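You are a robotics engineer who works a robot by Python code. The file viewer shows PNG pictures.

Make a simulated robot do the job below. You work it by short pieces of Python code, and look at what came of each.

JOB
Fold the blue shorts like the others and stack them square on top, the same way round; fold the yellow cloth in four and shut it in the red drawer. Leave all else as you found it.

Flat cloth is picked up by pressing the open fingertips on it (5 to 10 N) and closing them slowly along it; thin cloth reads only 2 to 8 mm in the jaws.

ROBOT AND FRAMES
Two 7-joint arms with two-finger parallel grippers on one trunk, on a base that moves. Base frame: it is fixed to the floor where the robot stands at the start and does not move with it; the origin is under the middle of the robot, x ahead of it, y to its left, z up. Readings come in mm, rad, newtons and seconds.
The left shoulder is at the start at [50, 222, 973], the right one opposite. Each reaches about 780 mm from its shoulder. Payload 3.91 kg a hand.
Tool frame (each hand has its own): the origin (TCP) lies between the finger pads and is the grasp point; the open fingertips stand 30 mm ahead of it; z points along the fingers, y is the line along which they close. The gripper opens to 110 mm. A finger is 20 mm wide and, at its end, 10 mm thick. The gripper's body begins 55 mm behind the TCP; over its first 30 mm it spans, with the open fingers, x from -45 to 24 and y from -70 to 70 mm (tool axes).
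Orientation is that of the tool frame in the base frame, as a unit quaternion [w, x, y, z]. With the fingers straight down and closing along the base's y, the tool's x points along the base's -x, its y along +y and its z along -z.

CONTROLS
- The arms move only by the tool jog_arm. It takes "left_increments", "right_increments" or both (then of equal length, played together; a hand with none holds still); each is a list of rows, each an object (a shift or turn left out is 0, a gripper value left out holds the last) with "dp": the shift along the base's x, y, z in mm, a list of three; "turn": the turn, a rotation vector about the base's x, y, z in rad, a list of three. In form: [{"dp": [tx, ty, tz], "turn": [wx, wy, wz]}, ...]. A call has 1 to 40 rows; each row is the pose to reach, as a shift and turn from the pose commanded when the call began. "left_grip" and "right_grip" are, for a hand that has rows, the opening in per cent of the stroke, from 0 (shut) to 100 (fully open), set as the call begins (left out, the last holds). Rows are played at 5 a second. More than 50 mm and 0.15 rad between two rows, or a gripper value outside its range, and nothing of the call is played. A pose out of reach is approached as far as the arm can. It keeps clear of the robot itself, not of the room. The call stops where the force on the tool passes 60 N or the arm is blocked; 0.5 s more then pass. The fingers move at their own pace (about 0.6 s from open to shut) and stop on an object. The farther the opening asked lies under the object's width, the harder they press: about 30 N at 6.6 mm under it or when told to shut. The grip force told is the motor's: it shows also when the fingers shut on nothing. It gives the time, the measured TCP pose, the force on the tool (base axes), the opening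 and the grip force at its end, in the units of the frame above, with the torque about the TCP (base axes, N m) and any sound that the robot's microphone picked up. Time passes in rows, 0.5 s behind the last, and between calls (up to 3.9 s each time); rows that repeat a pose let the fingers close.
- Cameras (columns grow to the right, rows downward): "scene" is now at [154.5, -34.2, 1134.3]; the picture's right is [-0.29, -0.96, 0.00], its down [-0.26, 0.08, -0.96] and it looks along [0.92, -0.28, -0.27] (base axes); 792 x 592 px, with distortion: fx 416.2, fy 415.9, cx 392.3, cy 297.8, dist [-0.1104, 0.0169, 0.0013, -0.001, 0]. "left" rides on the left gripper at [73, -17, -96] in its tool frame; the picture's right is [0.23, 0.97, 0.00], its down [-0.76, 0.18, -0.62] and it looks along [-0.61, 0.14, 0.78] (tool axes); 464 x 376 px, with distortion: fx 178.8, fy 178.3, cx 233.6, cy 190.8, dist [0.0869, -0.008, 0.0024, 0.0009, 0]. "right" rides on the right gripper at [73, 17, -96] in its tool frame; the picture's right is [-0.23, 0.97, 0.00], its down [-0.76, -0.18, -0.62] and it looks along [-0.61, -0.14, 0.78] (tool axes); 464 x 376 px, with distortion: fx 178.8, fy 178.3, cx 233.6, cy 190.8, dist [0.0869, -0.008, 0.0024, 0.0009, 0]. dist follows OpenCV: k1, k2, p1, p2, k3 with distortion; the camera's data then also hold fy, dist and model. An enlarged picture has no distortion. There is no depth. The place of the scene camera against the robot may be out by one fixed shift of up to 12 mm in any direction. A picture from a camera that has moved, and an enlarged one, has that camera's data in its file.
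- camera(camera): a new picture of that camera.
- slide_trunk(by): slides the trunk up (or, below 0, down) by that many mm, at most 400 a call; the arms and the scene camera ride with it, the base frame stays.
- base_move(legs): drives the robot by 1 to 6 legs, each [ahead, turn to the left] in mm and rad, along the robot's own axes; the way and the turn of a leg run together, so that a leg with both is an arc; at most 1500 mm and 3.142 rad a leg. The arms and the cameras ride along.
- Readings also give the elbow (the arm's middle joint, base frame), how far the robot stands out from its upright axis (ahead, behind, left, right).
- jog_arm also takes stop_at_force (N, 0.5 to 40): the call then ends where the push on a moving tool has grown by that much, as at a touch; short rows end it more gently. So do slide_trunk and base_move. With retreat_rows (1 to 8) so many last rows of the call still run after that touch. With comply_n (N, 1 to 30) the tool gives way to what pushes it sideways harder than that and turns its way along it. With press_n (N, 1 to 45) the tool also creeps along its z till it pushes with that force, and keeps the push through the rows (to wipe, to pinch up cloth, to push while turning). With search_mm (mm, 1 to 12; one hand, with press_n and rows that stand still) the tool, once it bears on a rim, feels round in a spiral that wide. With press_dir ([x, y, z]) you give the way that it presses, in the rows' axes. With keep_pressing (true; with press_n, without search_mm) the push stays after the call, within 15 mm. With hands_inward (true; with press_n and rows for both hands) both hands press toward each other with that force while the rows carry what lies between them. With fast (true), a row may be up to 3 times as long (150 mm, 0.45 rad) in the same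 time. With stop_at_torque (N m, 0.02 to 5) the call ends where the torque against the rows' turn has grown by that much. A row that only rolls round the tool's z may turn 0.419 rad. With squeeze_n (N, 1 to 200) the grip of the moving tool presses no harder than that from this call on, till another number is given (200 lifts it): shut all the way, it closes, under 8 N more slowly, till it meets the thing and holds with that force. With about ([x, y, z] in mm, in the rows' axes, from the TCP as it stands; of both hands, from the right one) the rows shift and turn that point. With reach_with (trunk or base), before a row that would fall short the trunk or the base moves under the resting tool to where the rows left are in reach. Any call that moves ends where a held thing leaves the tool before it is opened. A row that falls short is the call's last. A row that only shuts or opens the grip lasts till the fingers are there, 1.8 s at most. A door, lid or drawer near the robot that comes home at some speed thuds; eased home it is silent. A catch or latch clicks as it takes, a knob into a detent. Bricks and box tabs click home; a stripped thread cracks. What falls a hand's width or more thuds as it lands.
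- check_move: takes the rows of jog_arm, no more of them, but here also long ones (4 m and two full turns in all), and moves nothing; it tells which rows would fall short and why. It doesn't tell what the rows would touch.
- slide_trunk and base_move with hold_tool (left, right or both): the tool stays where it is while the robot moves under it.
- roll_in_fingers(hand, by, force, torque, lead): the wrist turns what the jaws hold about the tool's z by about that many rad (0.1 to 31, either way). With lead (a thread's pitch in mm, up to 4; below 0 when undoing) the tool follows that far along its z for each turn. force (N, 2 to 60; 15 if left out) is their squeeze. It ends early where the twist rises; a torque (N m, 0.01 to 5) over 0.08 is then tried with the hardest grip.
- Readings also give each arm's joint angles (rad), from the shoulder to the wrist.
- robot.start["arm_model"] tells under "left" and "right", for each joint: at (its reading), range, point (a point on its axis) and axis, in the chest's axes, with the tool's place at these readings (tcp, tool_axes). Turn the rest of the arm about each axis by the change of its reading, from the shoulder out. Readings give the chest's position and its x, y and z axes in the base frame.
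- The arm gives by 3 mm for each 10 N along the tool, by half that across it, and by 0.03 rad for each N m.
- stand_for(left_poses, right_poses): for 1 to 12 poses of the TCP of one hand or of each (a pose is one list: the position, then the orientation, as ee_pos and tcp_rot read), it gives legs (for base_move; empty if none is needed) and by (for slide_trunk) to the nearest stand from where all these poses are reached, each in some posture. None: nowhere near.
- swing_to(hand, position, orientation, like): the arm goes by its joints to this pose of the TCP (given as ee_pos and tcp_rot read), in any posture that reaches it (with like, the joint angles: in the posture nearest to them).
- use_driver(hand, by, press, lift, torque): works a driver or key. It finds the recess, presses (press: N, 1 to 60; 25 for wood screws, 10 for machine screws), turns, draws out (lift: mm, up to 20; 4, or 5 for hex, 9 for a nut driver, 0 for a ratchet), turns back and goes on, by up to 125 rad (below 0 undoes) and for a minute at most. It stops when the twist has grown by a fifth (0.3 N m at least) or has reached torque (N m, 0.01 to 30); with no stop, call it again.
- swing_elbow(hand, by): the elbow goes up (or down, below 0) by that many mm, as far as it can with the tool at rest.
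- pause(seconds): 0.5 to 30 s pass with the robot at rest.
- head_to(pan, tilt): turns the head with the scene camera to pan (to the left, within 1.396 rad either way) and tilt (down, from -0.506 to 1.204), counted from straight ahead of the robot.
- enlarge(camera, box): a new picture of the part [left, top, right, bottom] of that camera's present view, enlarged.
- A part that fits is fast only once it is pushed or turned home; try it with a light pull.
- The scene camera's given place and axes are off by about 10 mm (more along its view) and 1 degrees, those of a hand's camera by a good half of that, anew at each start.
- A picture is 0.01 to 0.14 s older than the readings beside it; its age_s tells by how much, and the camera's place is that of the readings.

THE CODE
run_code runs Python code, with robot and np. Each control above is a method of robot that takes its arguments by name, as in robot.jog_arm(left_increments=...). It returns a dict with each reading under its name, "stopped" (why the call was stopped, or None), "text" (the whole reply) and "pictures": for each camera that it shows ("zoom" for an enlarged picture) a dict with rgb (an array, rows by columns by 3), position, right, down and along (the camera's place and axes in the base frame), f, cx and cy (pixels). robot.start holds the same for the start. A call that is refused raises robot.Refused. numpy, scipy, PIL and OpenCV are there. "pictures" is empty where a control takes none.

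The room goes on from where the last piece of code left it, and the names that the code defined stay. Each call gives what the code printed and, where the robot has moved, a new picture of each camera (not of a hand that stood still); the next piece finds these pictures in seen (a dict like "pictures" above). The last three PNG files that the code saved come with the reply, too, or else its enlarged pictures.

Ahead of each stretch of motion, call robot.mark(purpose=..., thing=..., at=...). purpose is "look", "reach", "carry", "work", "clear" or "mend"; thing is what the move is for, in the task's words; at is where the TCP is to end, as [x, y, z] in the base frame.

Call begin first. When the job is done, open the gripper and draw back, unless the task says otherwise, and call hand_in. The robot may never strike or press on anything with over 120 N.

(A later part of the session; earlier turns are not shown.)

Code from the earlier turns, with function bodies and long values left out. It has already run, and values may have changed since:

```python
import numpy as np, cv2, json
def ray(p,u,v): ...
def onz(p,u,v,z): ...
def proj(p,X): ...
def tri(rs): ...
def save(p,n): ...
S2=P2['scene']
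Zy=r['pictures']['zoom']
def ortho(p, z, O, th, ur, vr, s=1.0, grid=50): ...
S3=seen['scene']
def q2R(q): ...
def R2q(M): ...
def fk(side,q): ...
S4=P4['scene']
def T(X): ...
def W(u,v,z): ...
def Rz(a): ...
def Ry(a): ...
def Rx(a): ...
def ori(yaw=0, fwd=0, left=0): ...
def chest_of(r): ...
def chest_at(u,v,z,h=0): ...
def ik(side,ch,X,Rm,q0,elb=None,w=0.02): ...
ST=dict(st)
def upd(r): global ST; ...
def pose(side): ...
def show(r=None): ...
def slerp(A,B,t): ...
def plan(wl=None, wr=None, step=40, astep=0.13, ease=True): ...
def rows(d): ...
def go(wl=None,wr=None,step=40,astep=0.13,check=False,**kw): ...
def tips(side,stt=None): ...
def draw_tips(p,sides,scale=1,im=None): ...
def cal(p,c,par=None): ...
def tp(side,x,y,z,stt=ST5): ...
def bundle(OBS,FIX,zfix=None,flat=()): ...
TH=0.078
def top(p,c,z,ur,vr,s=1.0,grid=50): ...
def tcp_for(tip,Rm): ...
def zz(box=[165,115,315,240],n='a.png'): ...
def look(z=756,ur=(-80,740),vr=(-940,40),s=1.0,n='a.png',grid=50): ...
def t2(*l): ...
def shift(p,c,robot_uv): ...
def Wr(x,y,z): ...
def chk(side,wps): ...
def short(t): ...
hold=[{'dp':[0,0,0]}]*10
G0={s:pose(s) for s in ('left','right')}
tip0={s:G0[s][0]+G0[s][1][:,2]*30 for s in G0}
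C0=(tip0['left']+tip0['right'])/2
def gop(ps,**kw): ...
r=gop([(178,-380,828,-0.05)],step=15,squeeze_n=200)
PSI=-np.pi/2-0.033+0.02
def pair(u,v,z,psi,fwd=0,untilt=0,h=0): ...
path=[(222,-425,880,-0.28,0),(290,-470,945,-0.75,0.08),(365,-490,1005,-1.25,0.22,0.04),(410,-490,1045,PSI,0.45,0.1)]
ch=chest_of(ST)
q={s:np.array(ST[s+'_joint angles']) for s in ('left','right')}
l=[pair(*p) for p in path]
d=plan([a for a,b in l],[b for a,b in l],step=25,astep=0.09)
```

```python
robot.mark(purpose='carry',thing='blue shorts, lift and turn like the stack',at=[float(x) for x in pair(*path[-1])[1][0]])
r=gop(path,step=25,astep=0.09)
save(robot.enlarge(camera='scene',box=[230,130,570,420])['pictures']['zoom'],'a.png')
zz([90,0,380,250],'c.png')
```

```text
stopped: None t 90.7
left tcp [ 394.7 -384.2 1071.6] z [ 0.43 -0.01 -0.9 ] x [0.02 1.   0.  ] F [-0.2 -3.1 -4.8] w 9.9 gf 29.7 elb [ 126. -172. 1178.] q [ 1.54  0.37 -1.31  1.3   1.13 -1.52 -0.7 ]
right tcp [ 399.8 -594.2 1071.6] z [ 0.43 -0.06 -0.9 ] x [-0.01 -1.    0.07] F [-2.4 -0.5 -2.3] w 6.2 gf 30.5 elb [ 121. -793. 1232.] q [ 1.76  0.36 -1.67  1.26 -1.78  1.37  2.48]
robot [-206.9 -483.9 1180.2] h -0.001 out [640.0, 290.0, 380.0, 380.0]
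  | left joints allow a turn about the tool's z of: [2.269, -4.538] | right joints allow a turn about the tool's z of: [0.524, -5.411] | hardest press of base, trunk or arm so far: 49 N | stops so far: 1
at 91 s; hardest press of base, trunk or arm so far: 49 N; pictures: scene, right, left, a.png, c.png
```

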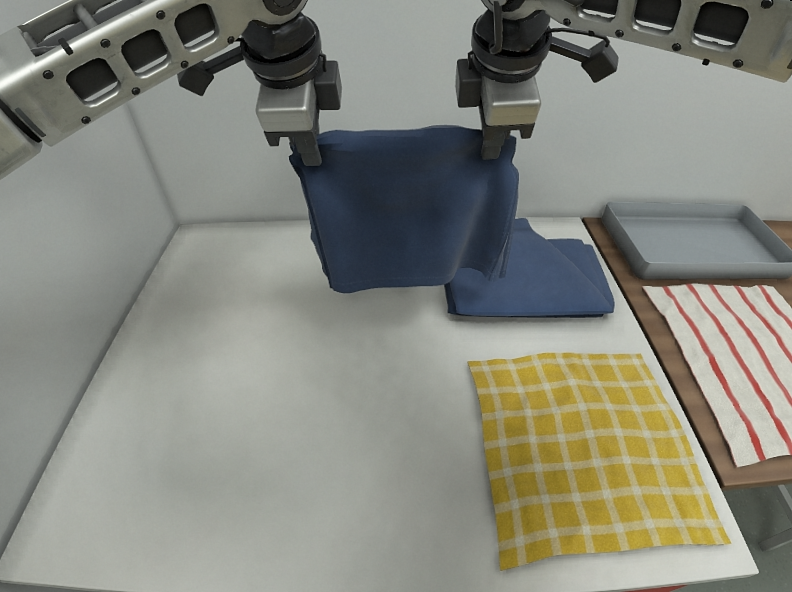

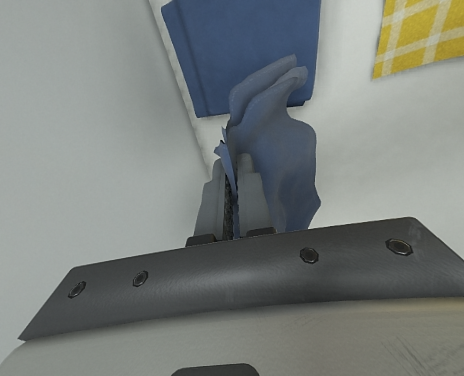

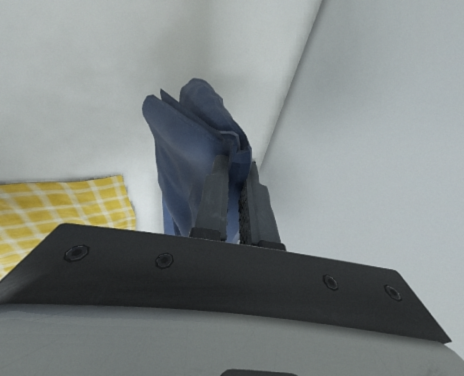

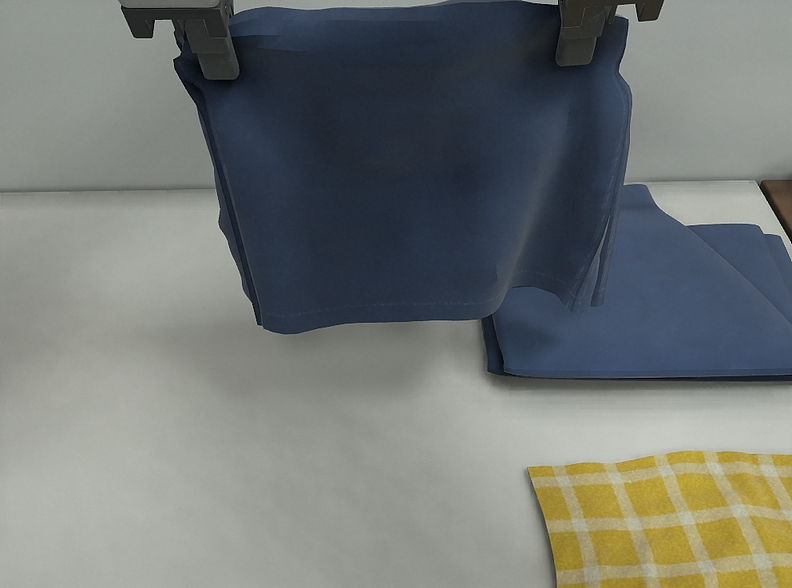

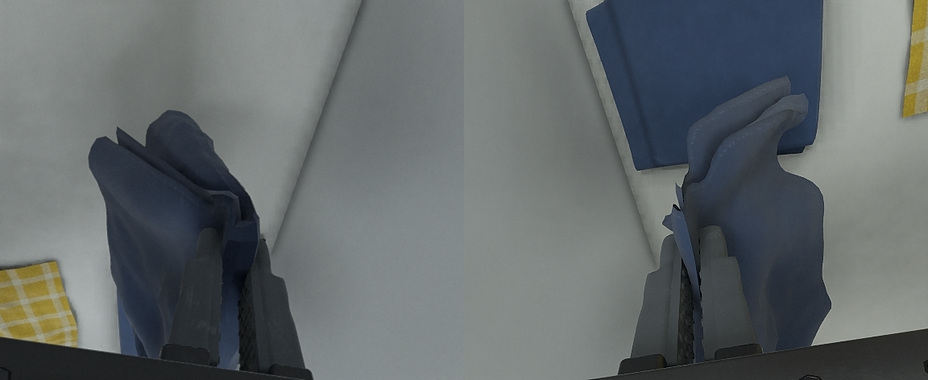

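```python
P10=dict(seen)
Zh=robot.enlarge(camera='scene',box=[230,130,570,420])['pictures']['zoom']
zl=robot.enlarge(camera='left',box=[90,0,380,250])['pictures']['zoom'];zr=robot.enlarge(camera='right',box=[90,0,380,250])['pictures']['zoom']
print('hem inner',t2(('scene',Zh,263,329),('left',zl,99,138)))
print('hem outer',t2(('scene',Zh,577,311),('right',zr,806-464,97)))
print('hem outer low',t2(('scene',Zh,602,305),('right',zr,787-464,76)))
print('waist ray',[T(onz(cal(zl,'left'),172,111,z)).round(0) for z in (800,820,840)])
print('fold ends',t2(('scene',Zh,175,62),('left',zl,238,198)),t2(('scene',Zh,628,18),('right',zr,665-464,220)))
print('tips',[T(tips(s).mean((0,1))).round(1) for s in ('left','right')])
print('leg', t2(('scene',Zy,628,364),('scene',S2,541,345)), [T(onz(cal(S4,'scene'),u,v,0)).round(0) for u,v in ((522,541),(529,544))],[T(onz(cal(S3,'scene'),u,v,0)).round(0) for u,v in ((504,229),(511,229))])
for uc,vc,cz in ((-207,-705,1090),(-190,-700,1090),(-207,-705,1050)):
    c=chest_at(uc,vc,cz); q={s:np.array(ST[s+'_joint angles']) for s in ('left','right')}
    print(uc,vc,cz)
    for p in [(500,-711,1030,PSI,0.8,0.15),(570,-711,1015,PSI,1.1,0.17),(615,-711,995,PSI,1.3,0.17),(560,-711,900,PSI,1.1,0.17),(480,-711,830,PSI,0.9,0.17),(420,-711,795,PSI,0.8,0.17)]:
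        o=[]
        for s,ps in zip(q,pair(*p)):
            q[s],e,a_,pp=ik(s,c,*ps,q[s]); o+=[s,round(e,1),round(a_,2),q[s]]
        print(p[:3],*o)
```

```text
hem inner (array([ 367.2, -391. ,  854.3]), array([1.4, 1.4]))
hem outer (array([ 392.1, -630.1,  842.4]), array([1.7, 1.7]))
hem outer low (array([ 407.8, -651. ,  835.2]), array([1.3, 1.3]))
waist ray [array([ 448., -372.,  800.]), array([ 441., -369.,  820.]), array([ 435., -365.,  840.])]
fold ends (array([ 402.1, -356.4, 1046.5]), array([1., 1.])) (array([ 406.7, -623.2, 1068.3]), array([2.7, 2.7]))
tips [array([ 407.6, -384.4, 1044.5]), array([ 412.7, -596.1, 1044.6])]
leg (array([-647.7, -404.8, 1348.6]), array([0., 0.])) [array([  52., -843.,    0.]), array([  43., -862.,    0.])] [array([  43., -843.,    0.]), array([  41., -869.,    0.])]
-207 -705 1090
(500, -711, 1030) left 0.0 0.0 [ 1.63  0.29 -1.33  1.1   0.93 -1.26 -0.77] right 0.0 0.0 [ 1.8   0.31 -1.66  1.08 -1.97  1.12  2.45]
(570, -711, 1015) left 0.0 0.0 [ 1.54  0.22 -1.39  0.91  0.63 -0.88 -0.64] right 0.0 0.0 [ 1.68  0.24 -1.72  0.9  -2.3   0.77  2.61]
(615, -711, 995) left 0.0 0.0 [ 1.47  0.07 -1.43  0.59  0.34 -0.56 -0.45] right 0.0 0.0 [ 1.56  0.08 -1.75  0.56 -2.61  0.49  2.83]
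(560, -711, 900) left 0.0 0.0 [ 1.35  0.23 -1.47  0.94  0.41 -0.77 -0.42] right 0.0 0.0 [ 1.5   0.24 -1.79  0.93 -2.58  0.68  2.89]
(480, -711, 830) left 0.0 0.0 [ 1.27  0.38 -1.5   1.28  0.49 -0.98 -0.37] right 0.0 0.0 [ 1.47  0.38 -1.83  1.27 -2.52  0.86  2.95]
(420, -711, 795) left 0.0 0.0 [ 1.21  0.47 -1.53  1.49  0.5  -1.09 -0.3 ] right 0.0 0.0 [ 1.38  0.48 -1.77  1.49 -2.55  0.99  2.97]
-190 -700 1090
(500, -711, 1030) left 0.0 0.0 [ 1.62  0.32 -1.32  1.2   0.92 -1.3  -0.71] right 0.0 0.0 [ 1.81  0.37 -1.66  1.2  -1.99  1.15  2.5 ]
(570, -711, 1015) left 0.0 0.0 [ 1.53  0.26 -1.39  1.04  0.59 -0.95 -0.58] right 0.0 0.0 [ 1.69  0.31 -1.71  1.05 -2.36  0.82  2.68]
(615, -711, 995) left 0.0 0.0 [ 1.45  0.15 -1.42  0.78  0.28 -0.67 -0.39] right 0.0 0.0 [ 1.56  0.2  -1.71  0.79 -2.72  0.6   2.91]
(560, -711, 900) left 0.0 0.0 [ 1.34  0.28 -1.46  1.06  0.36 -0.84 -0.37] right 0.0 0.0 [ 1.49  0.32 -1.76  1.07 -2.64  0.75  2.93]
(480, -711, 830) left 0.0 0.0 [ 1.25  0.4  -1.49  1.37  0.45 -1.03 -0.33] right 0.0 0.0 [ 1.45  0.44 -1.8   1.38 -2.57  0.91  2.97]
(420, -711, 795) left 0.0 0.0 [ 1.19  0.48 -1.52  1.57  0.46 -1.14 -0.27] right 0.0 0.0 [ 1.34  0.53 -1.72  1.58 -2.6   1.05  2.97]
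-207 -705 1050
(500, -711, 1030) left 0.0 0.0 [ 1.7   0.26 -1.3   1.03  0.98 -1.3  -0.82] right 0.0 0.0 [ 1.86  0.28 -1.64  1.01 -1.91  1.16  2.37]
(570, -711, 1015) left 0.0 0.0 [ 1.61  0.2  -1.37  0.88  0.7  -0.92 -0.71] right 0.0 0.0 [ 1.75  0.22 -1.7   0.87 -2.21  0.8   2.52]
(615, -711, 995) left 0.0 0.0 [ 1.53  0.08 -1.42  0.6   0.45 -0.6  -0.54] right 0.0 0.0 [ 1.63  0.09 -1.74  0.58 -2.48  0.53  2.72]
(560, -711, 900) left 0.0 0.0 [ 1.42  0.25 -1.46  0.98  0.49 -0.82 -0.47] right 0.0 0.0 [ 1.58  0.26 -1.78  0.97 -2.49  0.72  2.82]
(480, -711, 830) left 0.0 0.0 [ 1.34  0.4  -1.49  1.33  0.56 -1.04 -0.4 ] right 0.0 0.0 [ 1.55  0.41 -1.82  1.32 -2.43  0.9   2.9 ]
(420, -711, 795) left 0.0 0.0 [ 1.29  0.49 -1.51  1.55  0.57 -1.15 -0.32] right 0.0 0.0 [ 1.51  0.49 -1.82  1.55 -2.44  1.02  2.97]
at 92 s; hardest press of base, trunk or arm so far: 49 N; pictures: 179_zoom.png, 180_zoom.png, 181_zoom.png
```

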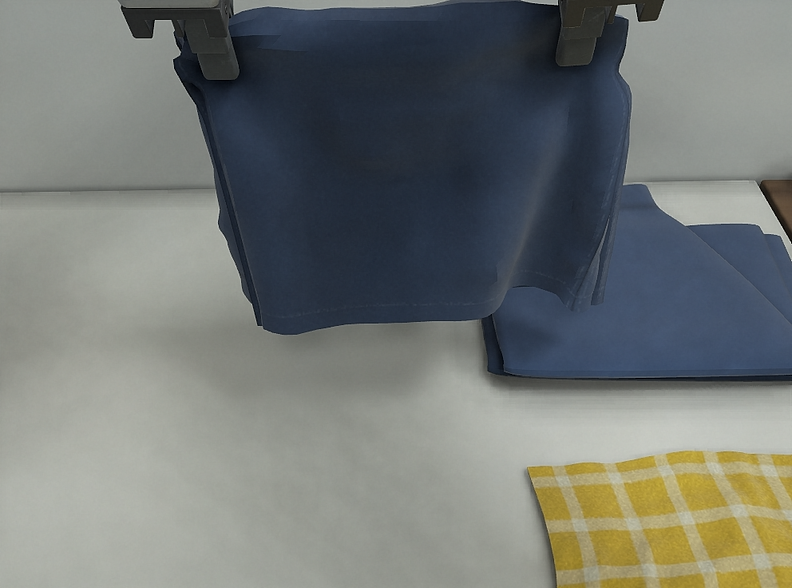

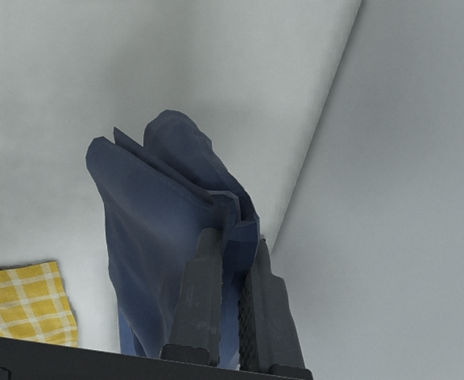

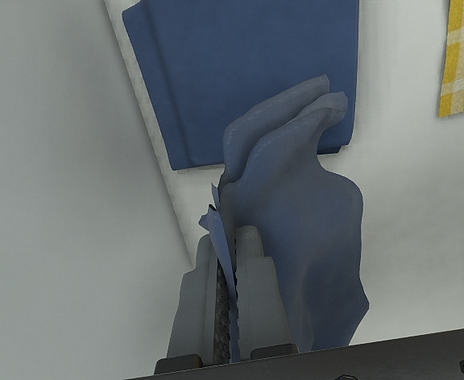

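```python
robot.mark(purpose='carry',thing='blue shorts, to the stack',at=[float(x) for x in pair(630,-711,1000,PSI,1.3,0.17)[1][0]])
r=robot.slide_trunk(by=-110,hold_tool='both'); show(r)
Rp=ori(-np.pi/2,fwd=-0.3)
for z in (380,440,500,540,580,620,660,700,740,800):
    s_,w_=short(chk('left',[(Wr(420,250,900),Rp),(Wr(400,120,max(z,620)),Rp),(Wr(330,120,z),Rp),(Wr(20,120,z),Rp)])); print('front z',z,20+s_,w_)
Rs=ori(0,fwd=0,left=-0.5)
for x,z in ((100,400),(100,460),(100,520),(100,600),(60,700),(180,440)):
    s_,w_=short(chk('left',[(Wr(420,300,900),Rp),(Wr(250,400,620),Rs),(Wr(x,380,z),Rs),(Wr(x,60,z),Rs)])); print('side x',x,z,60+s_,w_)
```

```text
stopped: None t 94.4
left tcp [ 394.2 -384.  1072.9] z [ 0.43 -0.01 -0.9 ] x [0.02 1.   0.  ] F [ 1.6 -2.5 -3.5] w 9.9 gf 29.7 elb [ 128. -194. 1127.] q [ 1.74  0.29 -1.23  1.13  1.22 -1.68 -0.81]
right tcp [ 399.1 -594.3 1072.7] z [ 0.43 -0.07 -0.9 ] x [-0.01 -1.    0.07] F [-1.5  0.3 -2.6] w 6.2 gf 29.8 elb [ 113. -773. 1173.] q [ 1.93  0.3  -1.59  1.09 -1.67  1.54  2.35]
robot [-206.9 -484.  1071.4] h -0.001 out [640.0, 290.0, 360.0, 350.0]
  | hardest press of base, trunk or arm so far: 49 N | stops so far: 1
front z 380 72.0 hand would fall short: row 3, 4 (row 3: the arm is stretched
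front z 440 299.0 all short: row 4 (row 4: the arm would meet the robot's body
front z 500 233.0 all short: row 4 (row 4: the arm would meet the robot's body
front z 540 233.0 all short: row 4 (row 4: the arm would meet the robot's body
front z 580 233.0 all short: row 4 (row 4: the arm would meet the robot's body
front z 620 179.0 all short: row 4 (row 4: the arm would meet the robot's body
front z 660 179.0 all short: row 4 (row 4: the arm would meet the robot's body
front z 700 179.0 all short: row 4 (row 4: the arm would meet the robot's body
front z 740 138.0 all short: row 4 (row 4: the arm would meet the robot's body
front z 800 165.0 ort: row 4 (row 4: joint 4 at its end (1 is at the shoulder)
side x 100 400 311.0 all short: row 4 (row 4: the arm would meet the robot's body
side x 100 460 293.0 all short: row 4 (row 4: the arm would meet the robot's body
side x 100 520 223.0 all short: row 4 (row 4: the arm would meet the robot's body
side x 100 600 220.0 all short: row 4 (row 4: the arm would meet the robot's body
side x 60 700 214.0 all short: row 4 (row 4: the arm would meet the robot's body
side x 180 440 271.0 all short: row 4 (row 4: the arm would meet the robot's body
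at 94 s; hardest press of base, trunk or arm so far: 49 N; pictures: scene
```

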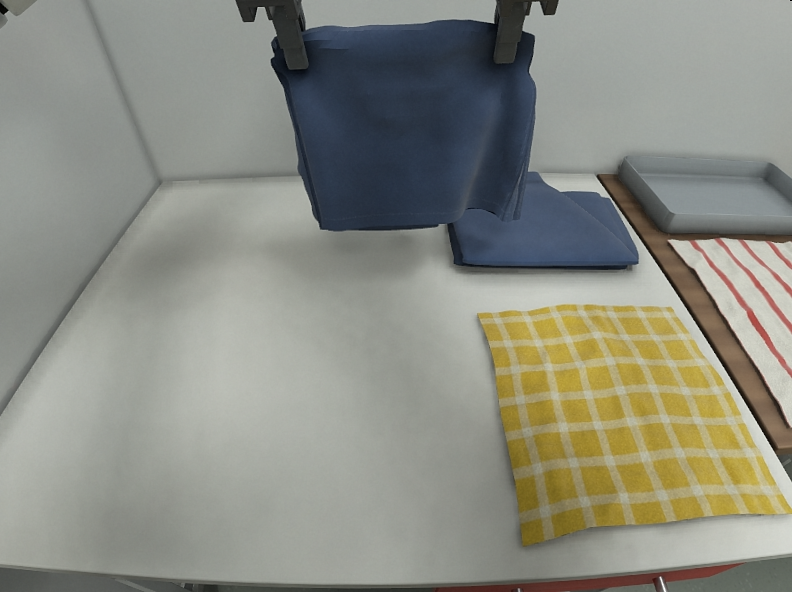

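```python
r=robot.slide_trunk(by=-55,hold_tool='both'); show(r)
for z in (560,600,620,640,660,680,700,720,740):
    s_,w_=short(chk('left',[(Wr(420,250,900),Rp),(Wr(400,120,max(z,620)),Rp),(Wr(330,120,z),Rp),(Wr(20,120,z),Rp)])); print('front tip z',z-29,20+s_-42,w_[-35:])
```

```text
stopped: None t 96.0
left tcp [ 394.6 -383.8 1072.1] z [ 0.43 -0.01 -0.9 ] x [0.02 1.   0.  ] F [ 1.4 -4.3 -4. ] w 9.9 gf 29.7 elb [ 123. -216. 1104.] q [ 1.85  0.22 -1.2   0.96  1.25 -1.74 -0.9 ]
right tcp [ 399.1 -594.2 1072.3] z [ 0.43 -0.07 -0.9 ] x [-0.01 -1.    0.07] F [-1.7  0.3 -2.1] w 6.2 gf 30.3 elb [ 107. -751. 1142.] q [ 2.02  0.22 -1.57  0.92 -1.63  1.62  2.25]
robot [-206.9 -484.  1014.5] h -0.001 out [640.0, 290.0, 340.0, 330.0]
  | hardest press of base, trunk or arm so far: 49 N | stops so far: 1
front tip z 531 193.0 the arm would meet the robot's body
front tip z 571 137.0 the arm would meet the robot's body
front tip z 591 137.0 the arm would meet the robot's body
front tip z 611 137.0 the arm would meet the robot's body
front tip z 631 137.0 the arm would meet the robot's body
front tip z 651 116.0 the arm would meet the robot's body
front tip z 671 97.0 the arm would meet the robot's body
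front tip z 691 107.0 4 at its end (1 is at the shoulder)
front tip z 711 120.0 4 at its end (1 is at the shoulder)
at 96 s; hardest press of base, trunk or arm so far: 49 N; pictures: scene
```

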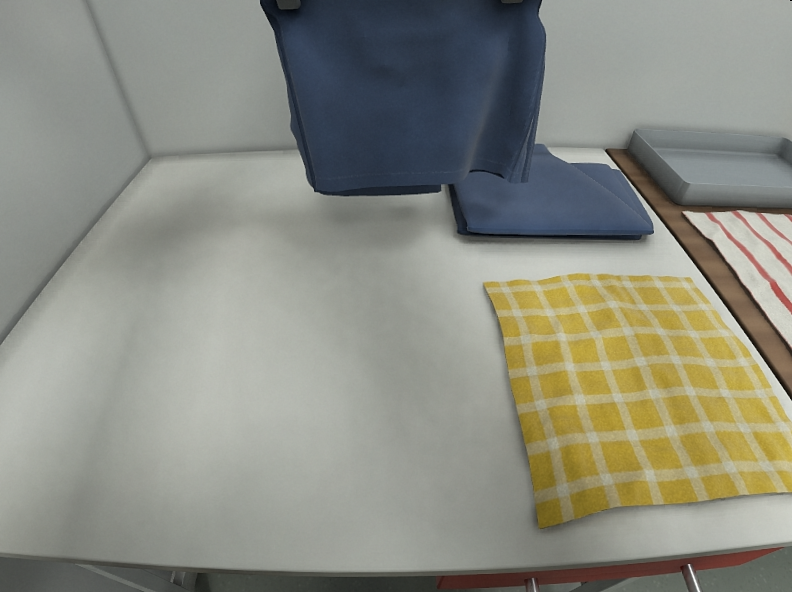

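```python
r=robot.base_move(legs=[[-205,0],[35,-0.8],[140,0],[45,0.73]]); show(r)
r=robot.head_to(pan=-0.05,tilt=0.55); upd(r)
```

```text
stopped: None t 103.3
left tcp [ 356.6 -563.4 1071.6] z [ 0.43 -0.03 -0.9 ] x [0.08 1.   0.  ] F [ 1.  -2.  -1.9] w 9.0 gf 29.5 elb [  98. -377. 1103.] q [ 1.85  0.22 -1.2   0.97  1.24 -1.75 -0.89]
right tcp [ 346.4 -774.1 1071.9] z [ 0.43 -0.1  -0.9 ] x [-0.08 -0.99  0.07] F [-1.2  2.  -1.7] w 6.1 gf 30.1 elb [  43. -911. 1141.] q [ 2.02  0.22 -1.56  0.92 -1.63  1.62  2.25]
robot [-254.  -615.7 1014.5] h -0.073 out [640.0, 290.0, 340.0, 330.0]
  | hardest press of base, trunk or arm so far: 49 N | stops so far: 1
at 105 s; hardest press of base, trunk or arm so far: 49 N; pictures: scene, right, left
```

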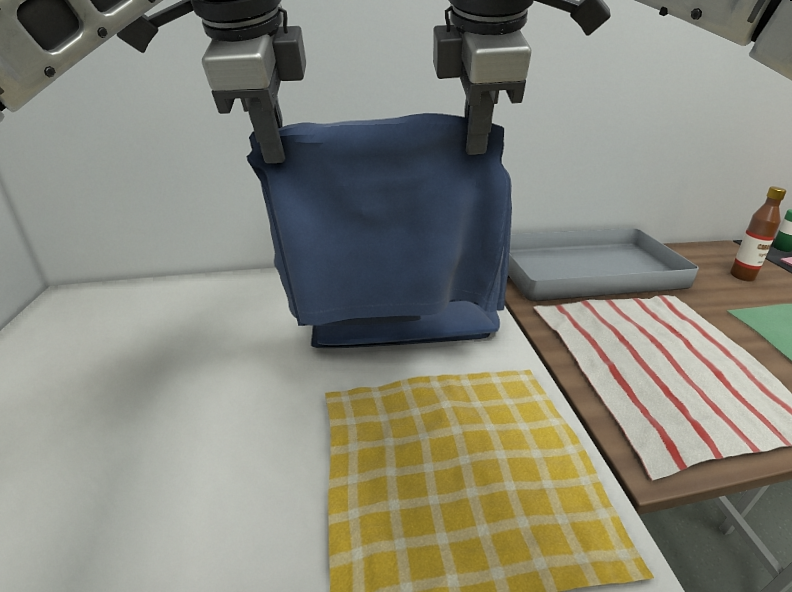

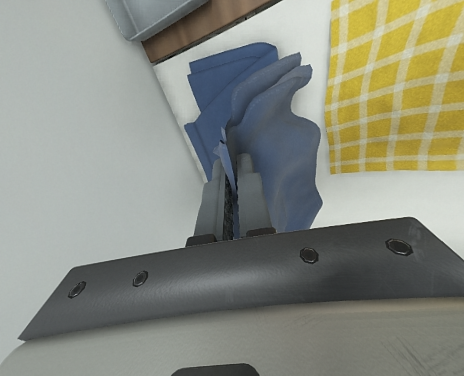

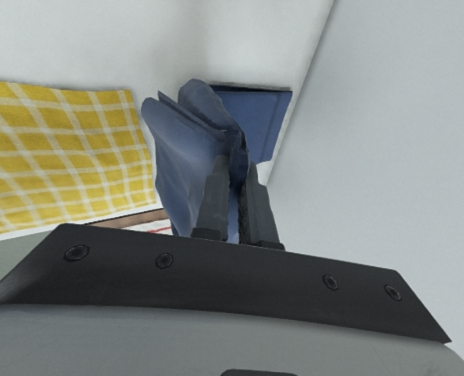

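```python
r=robot.base_move(legs=[[82,0]]); show(r)
VC=-712
path=[(540,VC+8,1045,PSI,0.85,0.15),(640,VC,1022,PSI,1.3,0.17)]
rest=[(632,VC,965,PSI,1.27,0.17),(600,VC,945,PSI,1.2,0.17),(555,VC,915,PSI,1.1,0.17),(480,VC,845,PSI,0.92,0.17),(421,VC,797,PSI,0.8,0.17)]
l=[pair(*p) for p in path+rest]; print(robot.check_move(**rows({'left':[a for a,b in l],'right':[b for a,b in l]}))['text'])
c=chest_of(ST); q={s:np.array(ST[s+'_joint angles']) for s in ('left','right')}
for p in path+rest:
    o=[]
    for s,ps in zip(q,pair(*p)):
        q[s],e,a_,pp=ik(s,c,*ps,q[s]); o+=[s,round(e,1),round(a_,2),q[s],pp[3].round(0)]
    print(p[:3],*o)
```

```text
stopped: None t 107.3
left tcp [ 438.3 -568.8 1071.7] z [ 0.43 -0.03 -0.9 ] x [0.08 1.   0.  ] F [ 0.7 -2.  -2.2] w 9.0 gf 29.8 elb [ 179. -383. 1103.] q [ 1.85  0.22 -1.2   0.97  1.24 -1.75 -0.89]
right tcp [ 428.5 -779.5 1072. ] z [ 0.43 -0.1  -0.9 ] x [-0.08 -0.99  0.07] F [-1.1  0.8 -0.3] w 6.1 gf 30.0 elb [ 126. -916. 1141.] q [ 2.02  0.22 -1.56  0.92 -1.63  1.62  2.25]
robot [-170.5 -626.4 1014.5] h -0.07 out [640.0, 290.0, 340.0, 330.0]
  | hardest press of base, trunk or arm so far: 49 N | stops so far: 1
every row is in reach
(540, -704, 1045) left 0.0 0.0 [ 1.8   0.15 -1.3   0.92  0.95 -1.36 -0.77] [ 186. -403. 1086.] right 0.0 0.0 [ 1.91  0.29 -1.59  0.9  -1.84  1.13  2.17] [ 133. -938. 1112.]
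(640, -712, 1022) left 0.0 0.0 [ 1.66  0.03 -1.46  0.63  0.52 -0.78 -0.52] [ 191. -441. 1043.] right 0.0 0.0 [ 1.72  0.17 -1.66  0.61 -2.22  0.51  2.37] [ 155. -903. 1056.]
(632, -712, 965) left 0.0 0.0 [ 1.57  0.08 -1.49  0.75  0.43 -0.8  -0.4 ] [ 194. -426. 1016.] right 0.0 0.0 [ 1.64  0.23 -1.67  0.73 -2.4   0.51  2.55] [ 154. -920. 1032.]
(600, -712, 945) left 0.0 0.0 [ 1.55  0.18 -1.5   0.99  0.45 -0.95 -0.37] [ 194. -396. 1011.] right 0.0 0.0 [ 1.64  0.35 -1.68  0.99 -2.44  0.64  2.64] [ 143. -956. 1033.]
(555, -712, 915) left 0.0 0.0 [ 1.53  0.27 -1.5   1.23  0.5  -1.11 -0.32] [ 191. -368. 1004.] right 0.0 0.0 [ 1.64  0.47 -1.69  1.25 -2.43  0.78  2.69] [ 128. -989. 1032.]
(480, -712, 845) left 0.0 0.0 [ 1.45  0.36 -1.52  1.51  0.57 -1.28 -0.23] [ 185. -341.  982.] right 0.0 0.0 [ 1.61  0.61 -1.74  1.55 -2.39  0.93  2.77] [  108. -1023.  1021.]
(421, -712, 797) left 0.0 0.0 [ 1.39  0.41 -1.55  1.68  0.61 -1.38 -0.15] [ 179. -328.  963.] right 0.0 0.0 [ 1.57  0.69 -1.78  1.74 -2.38  1.01  2.84] [   93. -1043.  1010.]
at 107 s; hardest press of base, trunk or arm so far: 49 N; pictures: scene, right, left
```

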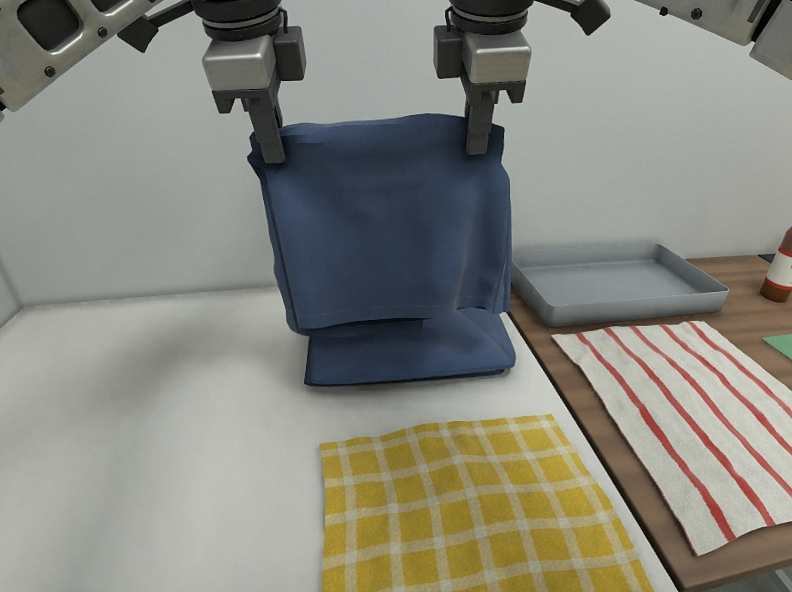

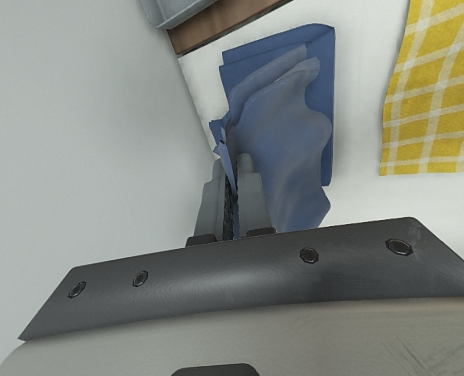

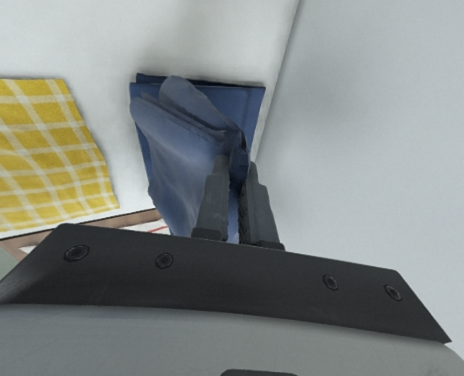

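```python
r=gop(path,step=16,astep=0.07)
Zh=robot.enlarge(camera='scene',box=[260,130,540,400])['pictures']['zoom'];save(Zh,'a.png')
zl=robot.enlarge(camera='left',box=[20,60,320,300])['pictures']['zoom'];zr=robot.enlarge(camera='right',box=[150,20,450,260])['pictures']['zoom']
save(cv2.resize(np.hstack([zl['rgb'],zr['rgb']]),None,fx=1.5,fy=1.5,interpolation=cv2.INTER_CUBIC),'c.png')
```

```text
stopped: None t 115.3
left tcp [ 610.3 -605.8 1030.1] z [ 0.96 -0.01 -0.27] x [0.01 1.   0.01] F [ 1.  -1.2 -7.1] w 8.6 gf 30.2 elb [ 191. -443. 1039.] q [ 1.64  0.02 -1.4   0.62  0.49 -0.78 -0.55]
right tcp [ 612.9 -818.7 1029.8] z [ 0.96  0.   -0.27] x [ 0.01 -1.    0.02] F [-0.6  1.7 -0.4] w 6.1 gf 30.2 elb [ 155. -905. 1054.] q [ 1.71  0.18 -1.64  0.61 -2.23  0.51  2.36]
robot [-170.1 -626.5 1014.5] h -0.07 out [830.0, 290.0, 290.0, 320.0]
  | left joints allow a turn about the tool's z of: [2.793, -4.014] | right joints allow a turn about the tool's z of: [0.698, -5.585] | hardest press of base, trunk or arm so far: 49 N | stops so far: 1
at 116 s; hardest press of base, trunk or arm so far: 49 N; pictures: scene, right, left, a.png, c.png
```

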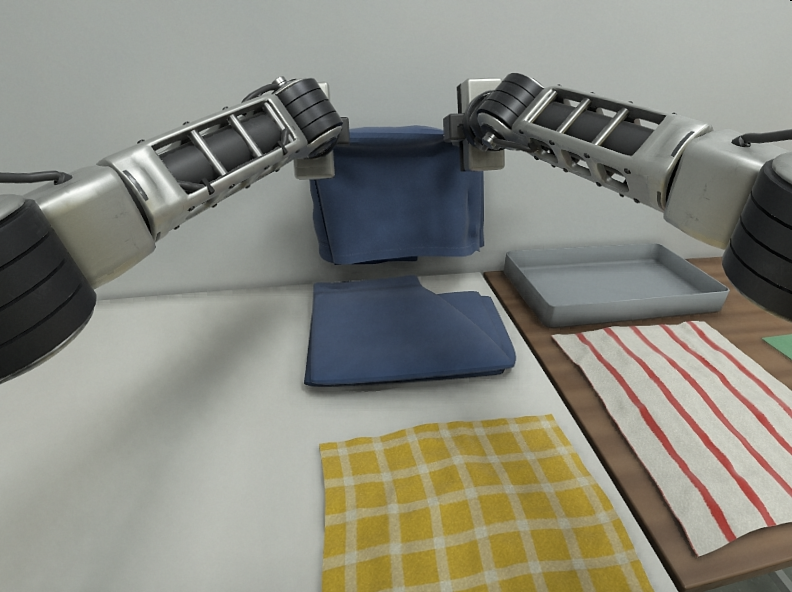

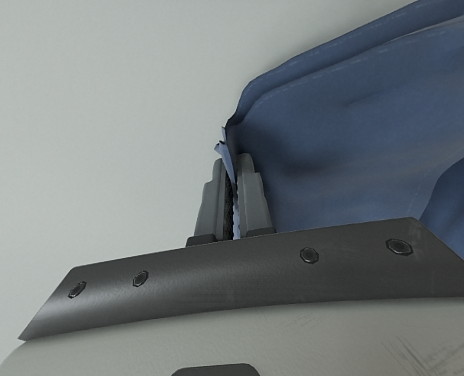

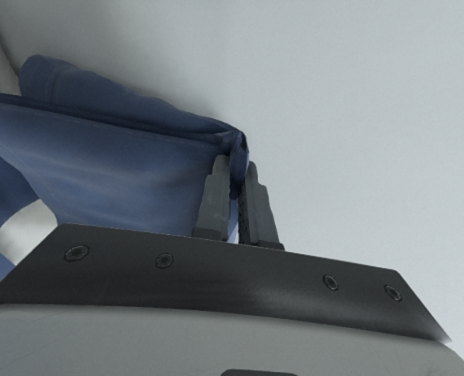

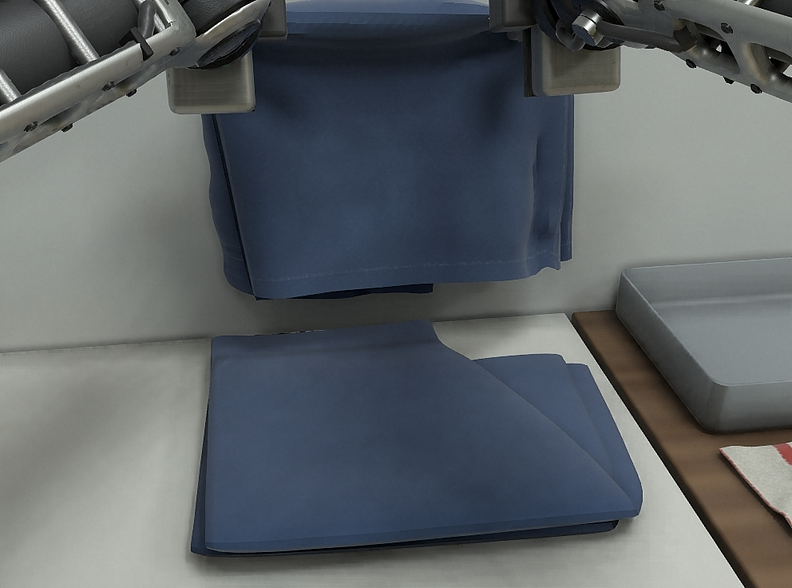

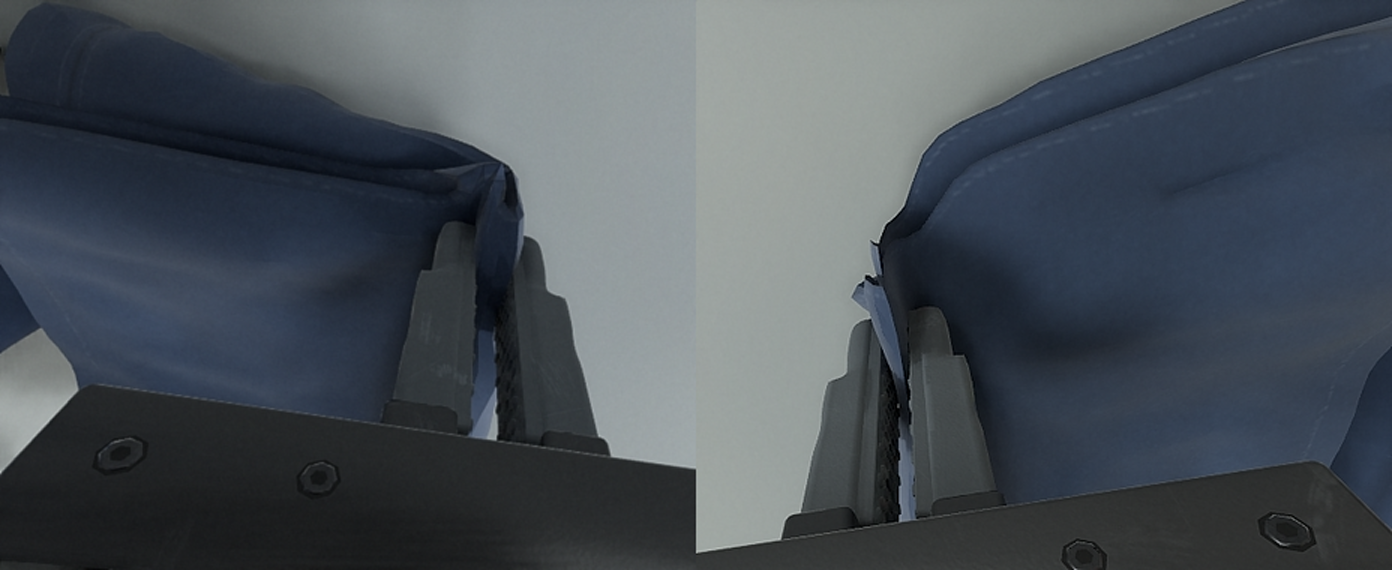

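```python
P11=dict(seen)
zl2=robot.enlarge(camera='left',box=[0,30,120,230])['pictures']['zoom'];zr2=robot.enlarge(camera='right',box=[340,0,464,230])['pictures']['zoom']
save(cv2.resize(np.hstack([zl2['rgb'],zr2['rgb']]),None,fx=1.5,fy=1.5,interpolation=cv2.INTER_CUBIC),'c.png')
Sc=cal(Zh,'scene')
def onu(p,u_,v_,U):
    o,d=ray(p,u_,v_); o=T(o); d=Rz(-TH)@d; return o+d*(U-o[0])/d[0]
def onv(p,u_,v_,V):
    o,d=ray(p,u_,v_); o=T(o); d=Rz(-TH)@d; return o+d*(V-o[1])/d[1]
for n,uv in dict(hemIn=(258,298),hemMid=(420,283),hemOut=(558,268),hemOutLow=(572,260),waistR=(433,292),waistL=(232,288),band=(220,257)).items():
    print(n,[onu(Sc,*uv,U).round(0) for U in (600,630,660,690)])
print('band',t2(('scene',Zh,220,257),('left',zl,97/1.5,24/1.5)))
print('waist L',t2(('scene',Zh,228,283),('left',zl,28/1.5,8/1.5)))
print('hem mid from left cam',[T(onz(cal(zl,'left'),0,250/1.5,z)).round(0) for z in (820,835)],[T(onz(cal(zl,'left'),75/1.5,370/1.5,z)).round(0) for z in (820,835)])
print('hem mid from right cam',[T(onz(cal(zr,'right'),1365/1.5-464,380/1.5,z)).round(0) for z in (820,835)],[T(onz(cal(zr,'right'),1335/1.5-464,460/1.5,z)).round(0) for z in (820,835)])
```

```text
hemIn [array([ 600., -616.,  836.]), array([ 630., -615.,  821.]), array([ 660., -614.,  807.]), array([ 690., -613.,  792.])]
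hemMid [array([ 600., -741.,  840.]), array([ 630., -746.,  825.]), array([ 660., -751.,  810.]), array([ 690., -756.,  796.])]
hemOut [array([ 600., -851.,  845.]), array([ 630., -861.,  831.]), array([ 660., -872.,  816.]), array([ 690., -882.,  802.])]
hemOutLow [array([ 600., -862.,  851.]), array([ 630., -873.,  837.]), array([ 660., -884.,  823.]), array([ 690., -894.,  809.])]
waistR [array([ 600., -752.,  831.]), array([ 630., -757.,  816.]), array([ 660., -763.,  801.]), array([ 690., -768.,  786.])]
waistL [array([ 600., -597.,  846.]), array([ 630., -595.,  832.]), array([ 660., -593.,  817.]), array([ 690., -591.,  803.])]
band [array([ 600., -591.,  872.]), array([ 630., -589.,  859.]), array([ 660., -586.,  846.]), array([ 690., -584.,  833.])]
band (array([ 675.1, -587.5,  840.7]), array([2.6, 2.6]))
waist L (array([ 669.3, -589.9,  817.8]), array([0.1, 0.1]))
hem mid from left cam [array([ 623., -676.,  820.]), array([ 616., -667.,  835.])] [array([ 626., -757.,  820.]), array([ 619., -742.,  835.])]
hem mid from right cam [array([ 627., -728.,  820.]), array([ 620., -739.,  835.])] [array([ 622., -680.,  820.]), array([ 615., -694.,  835.])]
at 117 s; hardest press of base, trunk or arm so far: 49 N; pictures: c.png
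```

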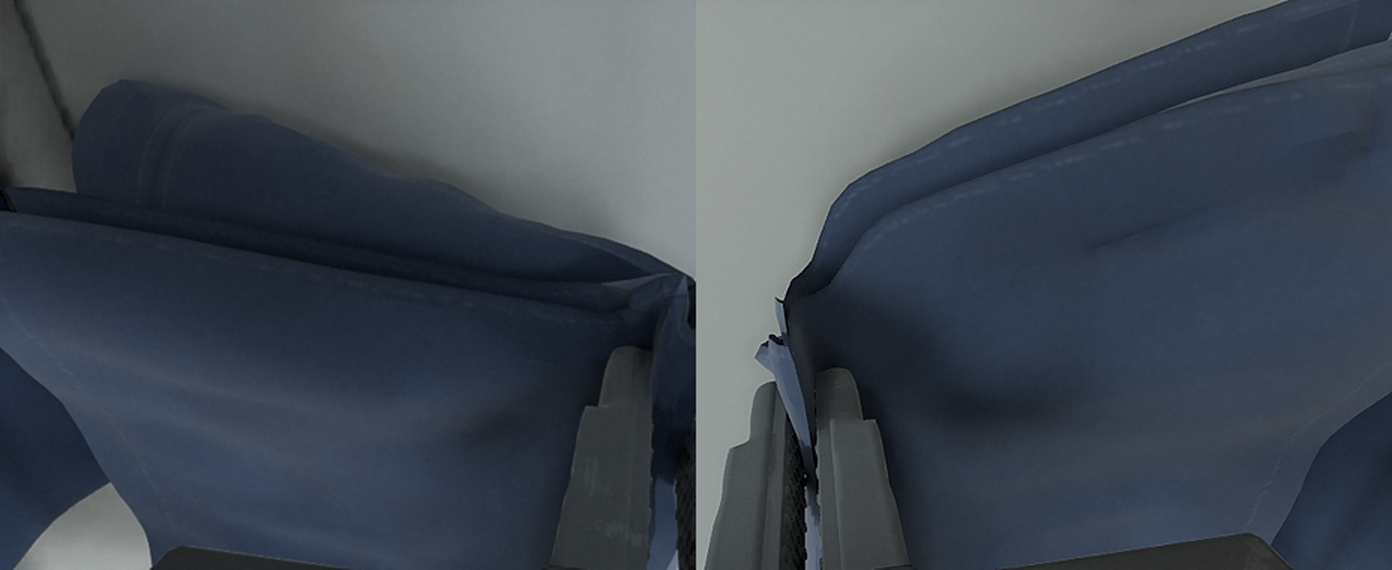

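```python
VC=-711
path=[(642,VC,980,PSI,1.3,0.17),(610,VC,964,PSI,1.22,0.17),(560,VC,930,PSI,1.1,0.17)]
robot.mark(purpose='carry',thing='blue shorts, lay them on the stack',at=[float(x) for x in pair(421,VC,797,PSI,0.8,0.17)[1][0]])
r=gop(path,step=[11,10,12],astep=0.07)
Zh=robot.enlarge(camera='scene',box=[260,170,540,400])['pictures']['zoom'];save(Zh,'a.png')
```

```text
stopped: None t 120.5
left tcp [ 530.9 -604.   943.5] z [ 0.89 -0.   -0.45] x [0.01 1.   0.01] F [ 2.3 -4.1 -4.1] w 8.6 gf 30.3 elb [ 192. -370. 1008.] q [ 1.54  0.26 -1.47  1.21  0.51 -1.12 -0.36]
right tcp [ 535.  -817.7  944.5] z [ 0.89  0.   -0.46] x [ 0.01 -1.    0.01] F [-1.   3.7  1.7] w 6.1 gf 29.9 elb [ 130. -984. 1044.] q [ 1.69  0.46 -1.72  1.22 -2.37  0.78  2.67]
robot [-170.1 -626.5 1014.3] h -0.07 out [750.0, 290.0, 350.0, 400.0]
  | left joints allow a turn about the tool's z of: [3.142, -4.189] | right joints allow a turn about the tool's z of: [0.873, -6.109] | hardest press of base, trunk or arm so far: 49 N | stops so far: 1
at 120 s; hardest press of base, trunk or arm so far: 49 N; pictures: scene, right, left, a.png
```

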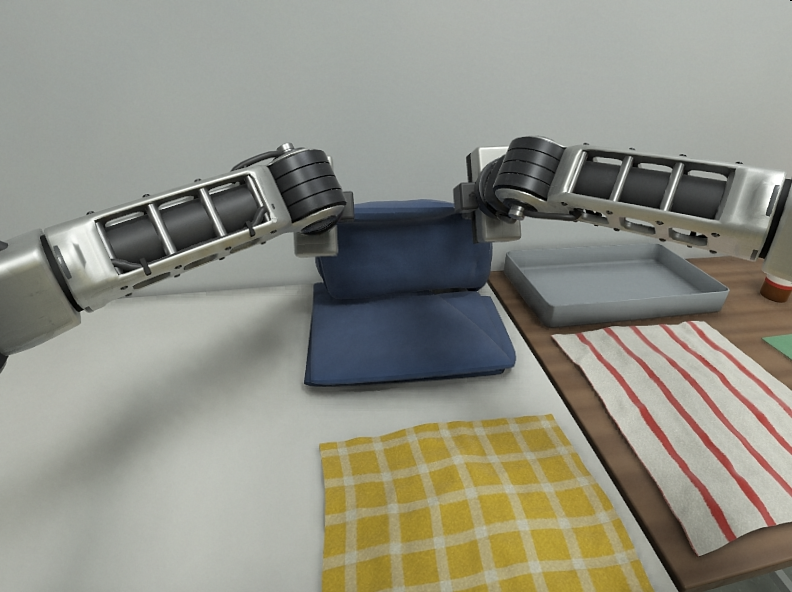

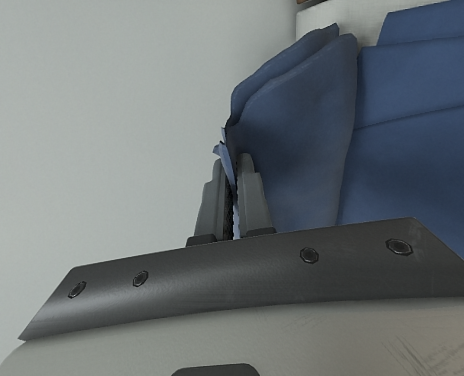

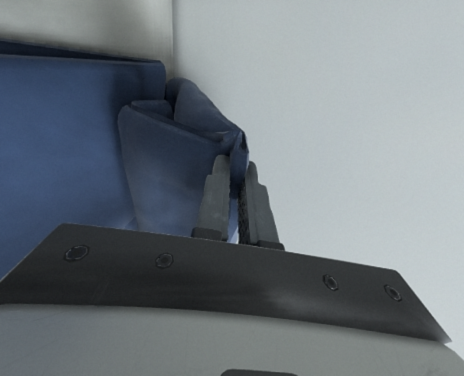

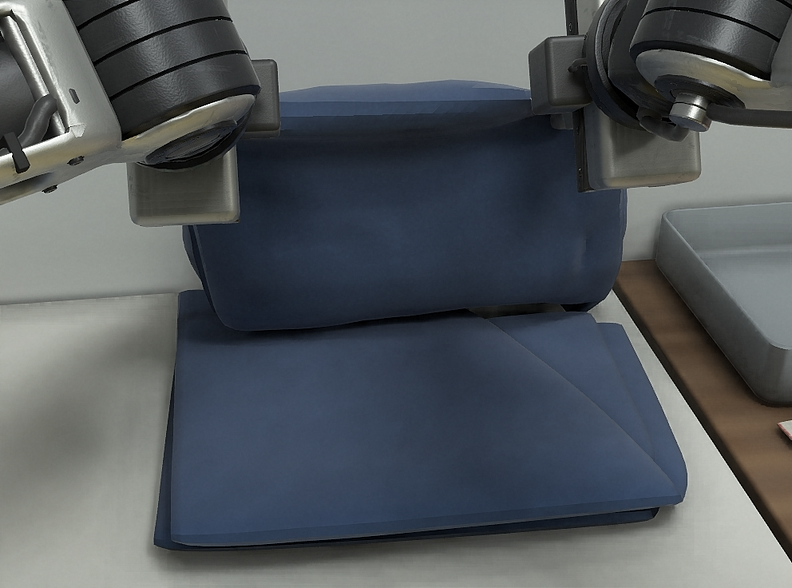

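```python
VC=-710
path=[(500,VC,875,PSI,0.95,0.17),(452,VC,828,PSI,0.85,0.17),(426,VC,801,PSI,0.82,0.17)]
r=gop(path,step=[14,14,10],astep=0.07)
Zh=robot.enlarge(camera='scene',box=[260,230,560,420])['pictures']['zoom'];save(Zh,'a.png')
P12={c:robot.camera(camera=c)['pictures'][c] for c in ('left','right','scene')}
a=top(P12['left'],'left',785,(340,720),(-800,-520),1.8); b=top(P12['right'],'right',778,(340,720),(-930,-650),1.8)
save(np.hstack([a,b]),'b.png')
```

```text
stopped: None t 124.1
left tcp [ 402.7 -603.   822.1] z [ 0.73 -0.01 -0.68] x [0.02 1.   0.  ] F [ 2.9 -1.4 -4.5] w 8.6 gf 29.9 elb [ 177. -326.  958.] q [ 1.37  0.42 -1.52  1.69  0.58 -1.38 -0.17]
right tcp [ 406.9 -817.   822.2] z [ 0.73  0.01 -0.68] x [ 0.02 -1.    0.01] F [-0.7  0.4  2.2] w 5.9 gf 30.0 elb [   94. -1041.  1010.] q [ 1.57  0.69 -1.78  1.74 -2.41  1.    2.86]
robot [-170.1 -626.5 1013.7] h -0.07 out [620.0, 290.0, 380.0, 460.0]
  | left joints allow a turn about the tool's z of: [3.491, -4.363] | right joints allow a turn about the tool's z of: [0.873, -6.283] | hardest press of base, trunk or arm so far: 49 N | stops so far: 1
at 124 s; hardest press of base, trunk or arm so far: 49 N; pictures: scene, right, left, a.png, b.png
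```

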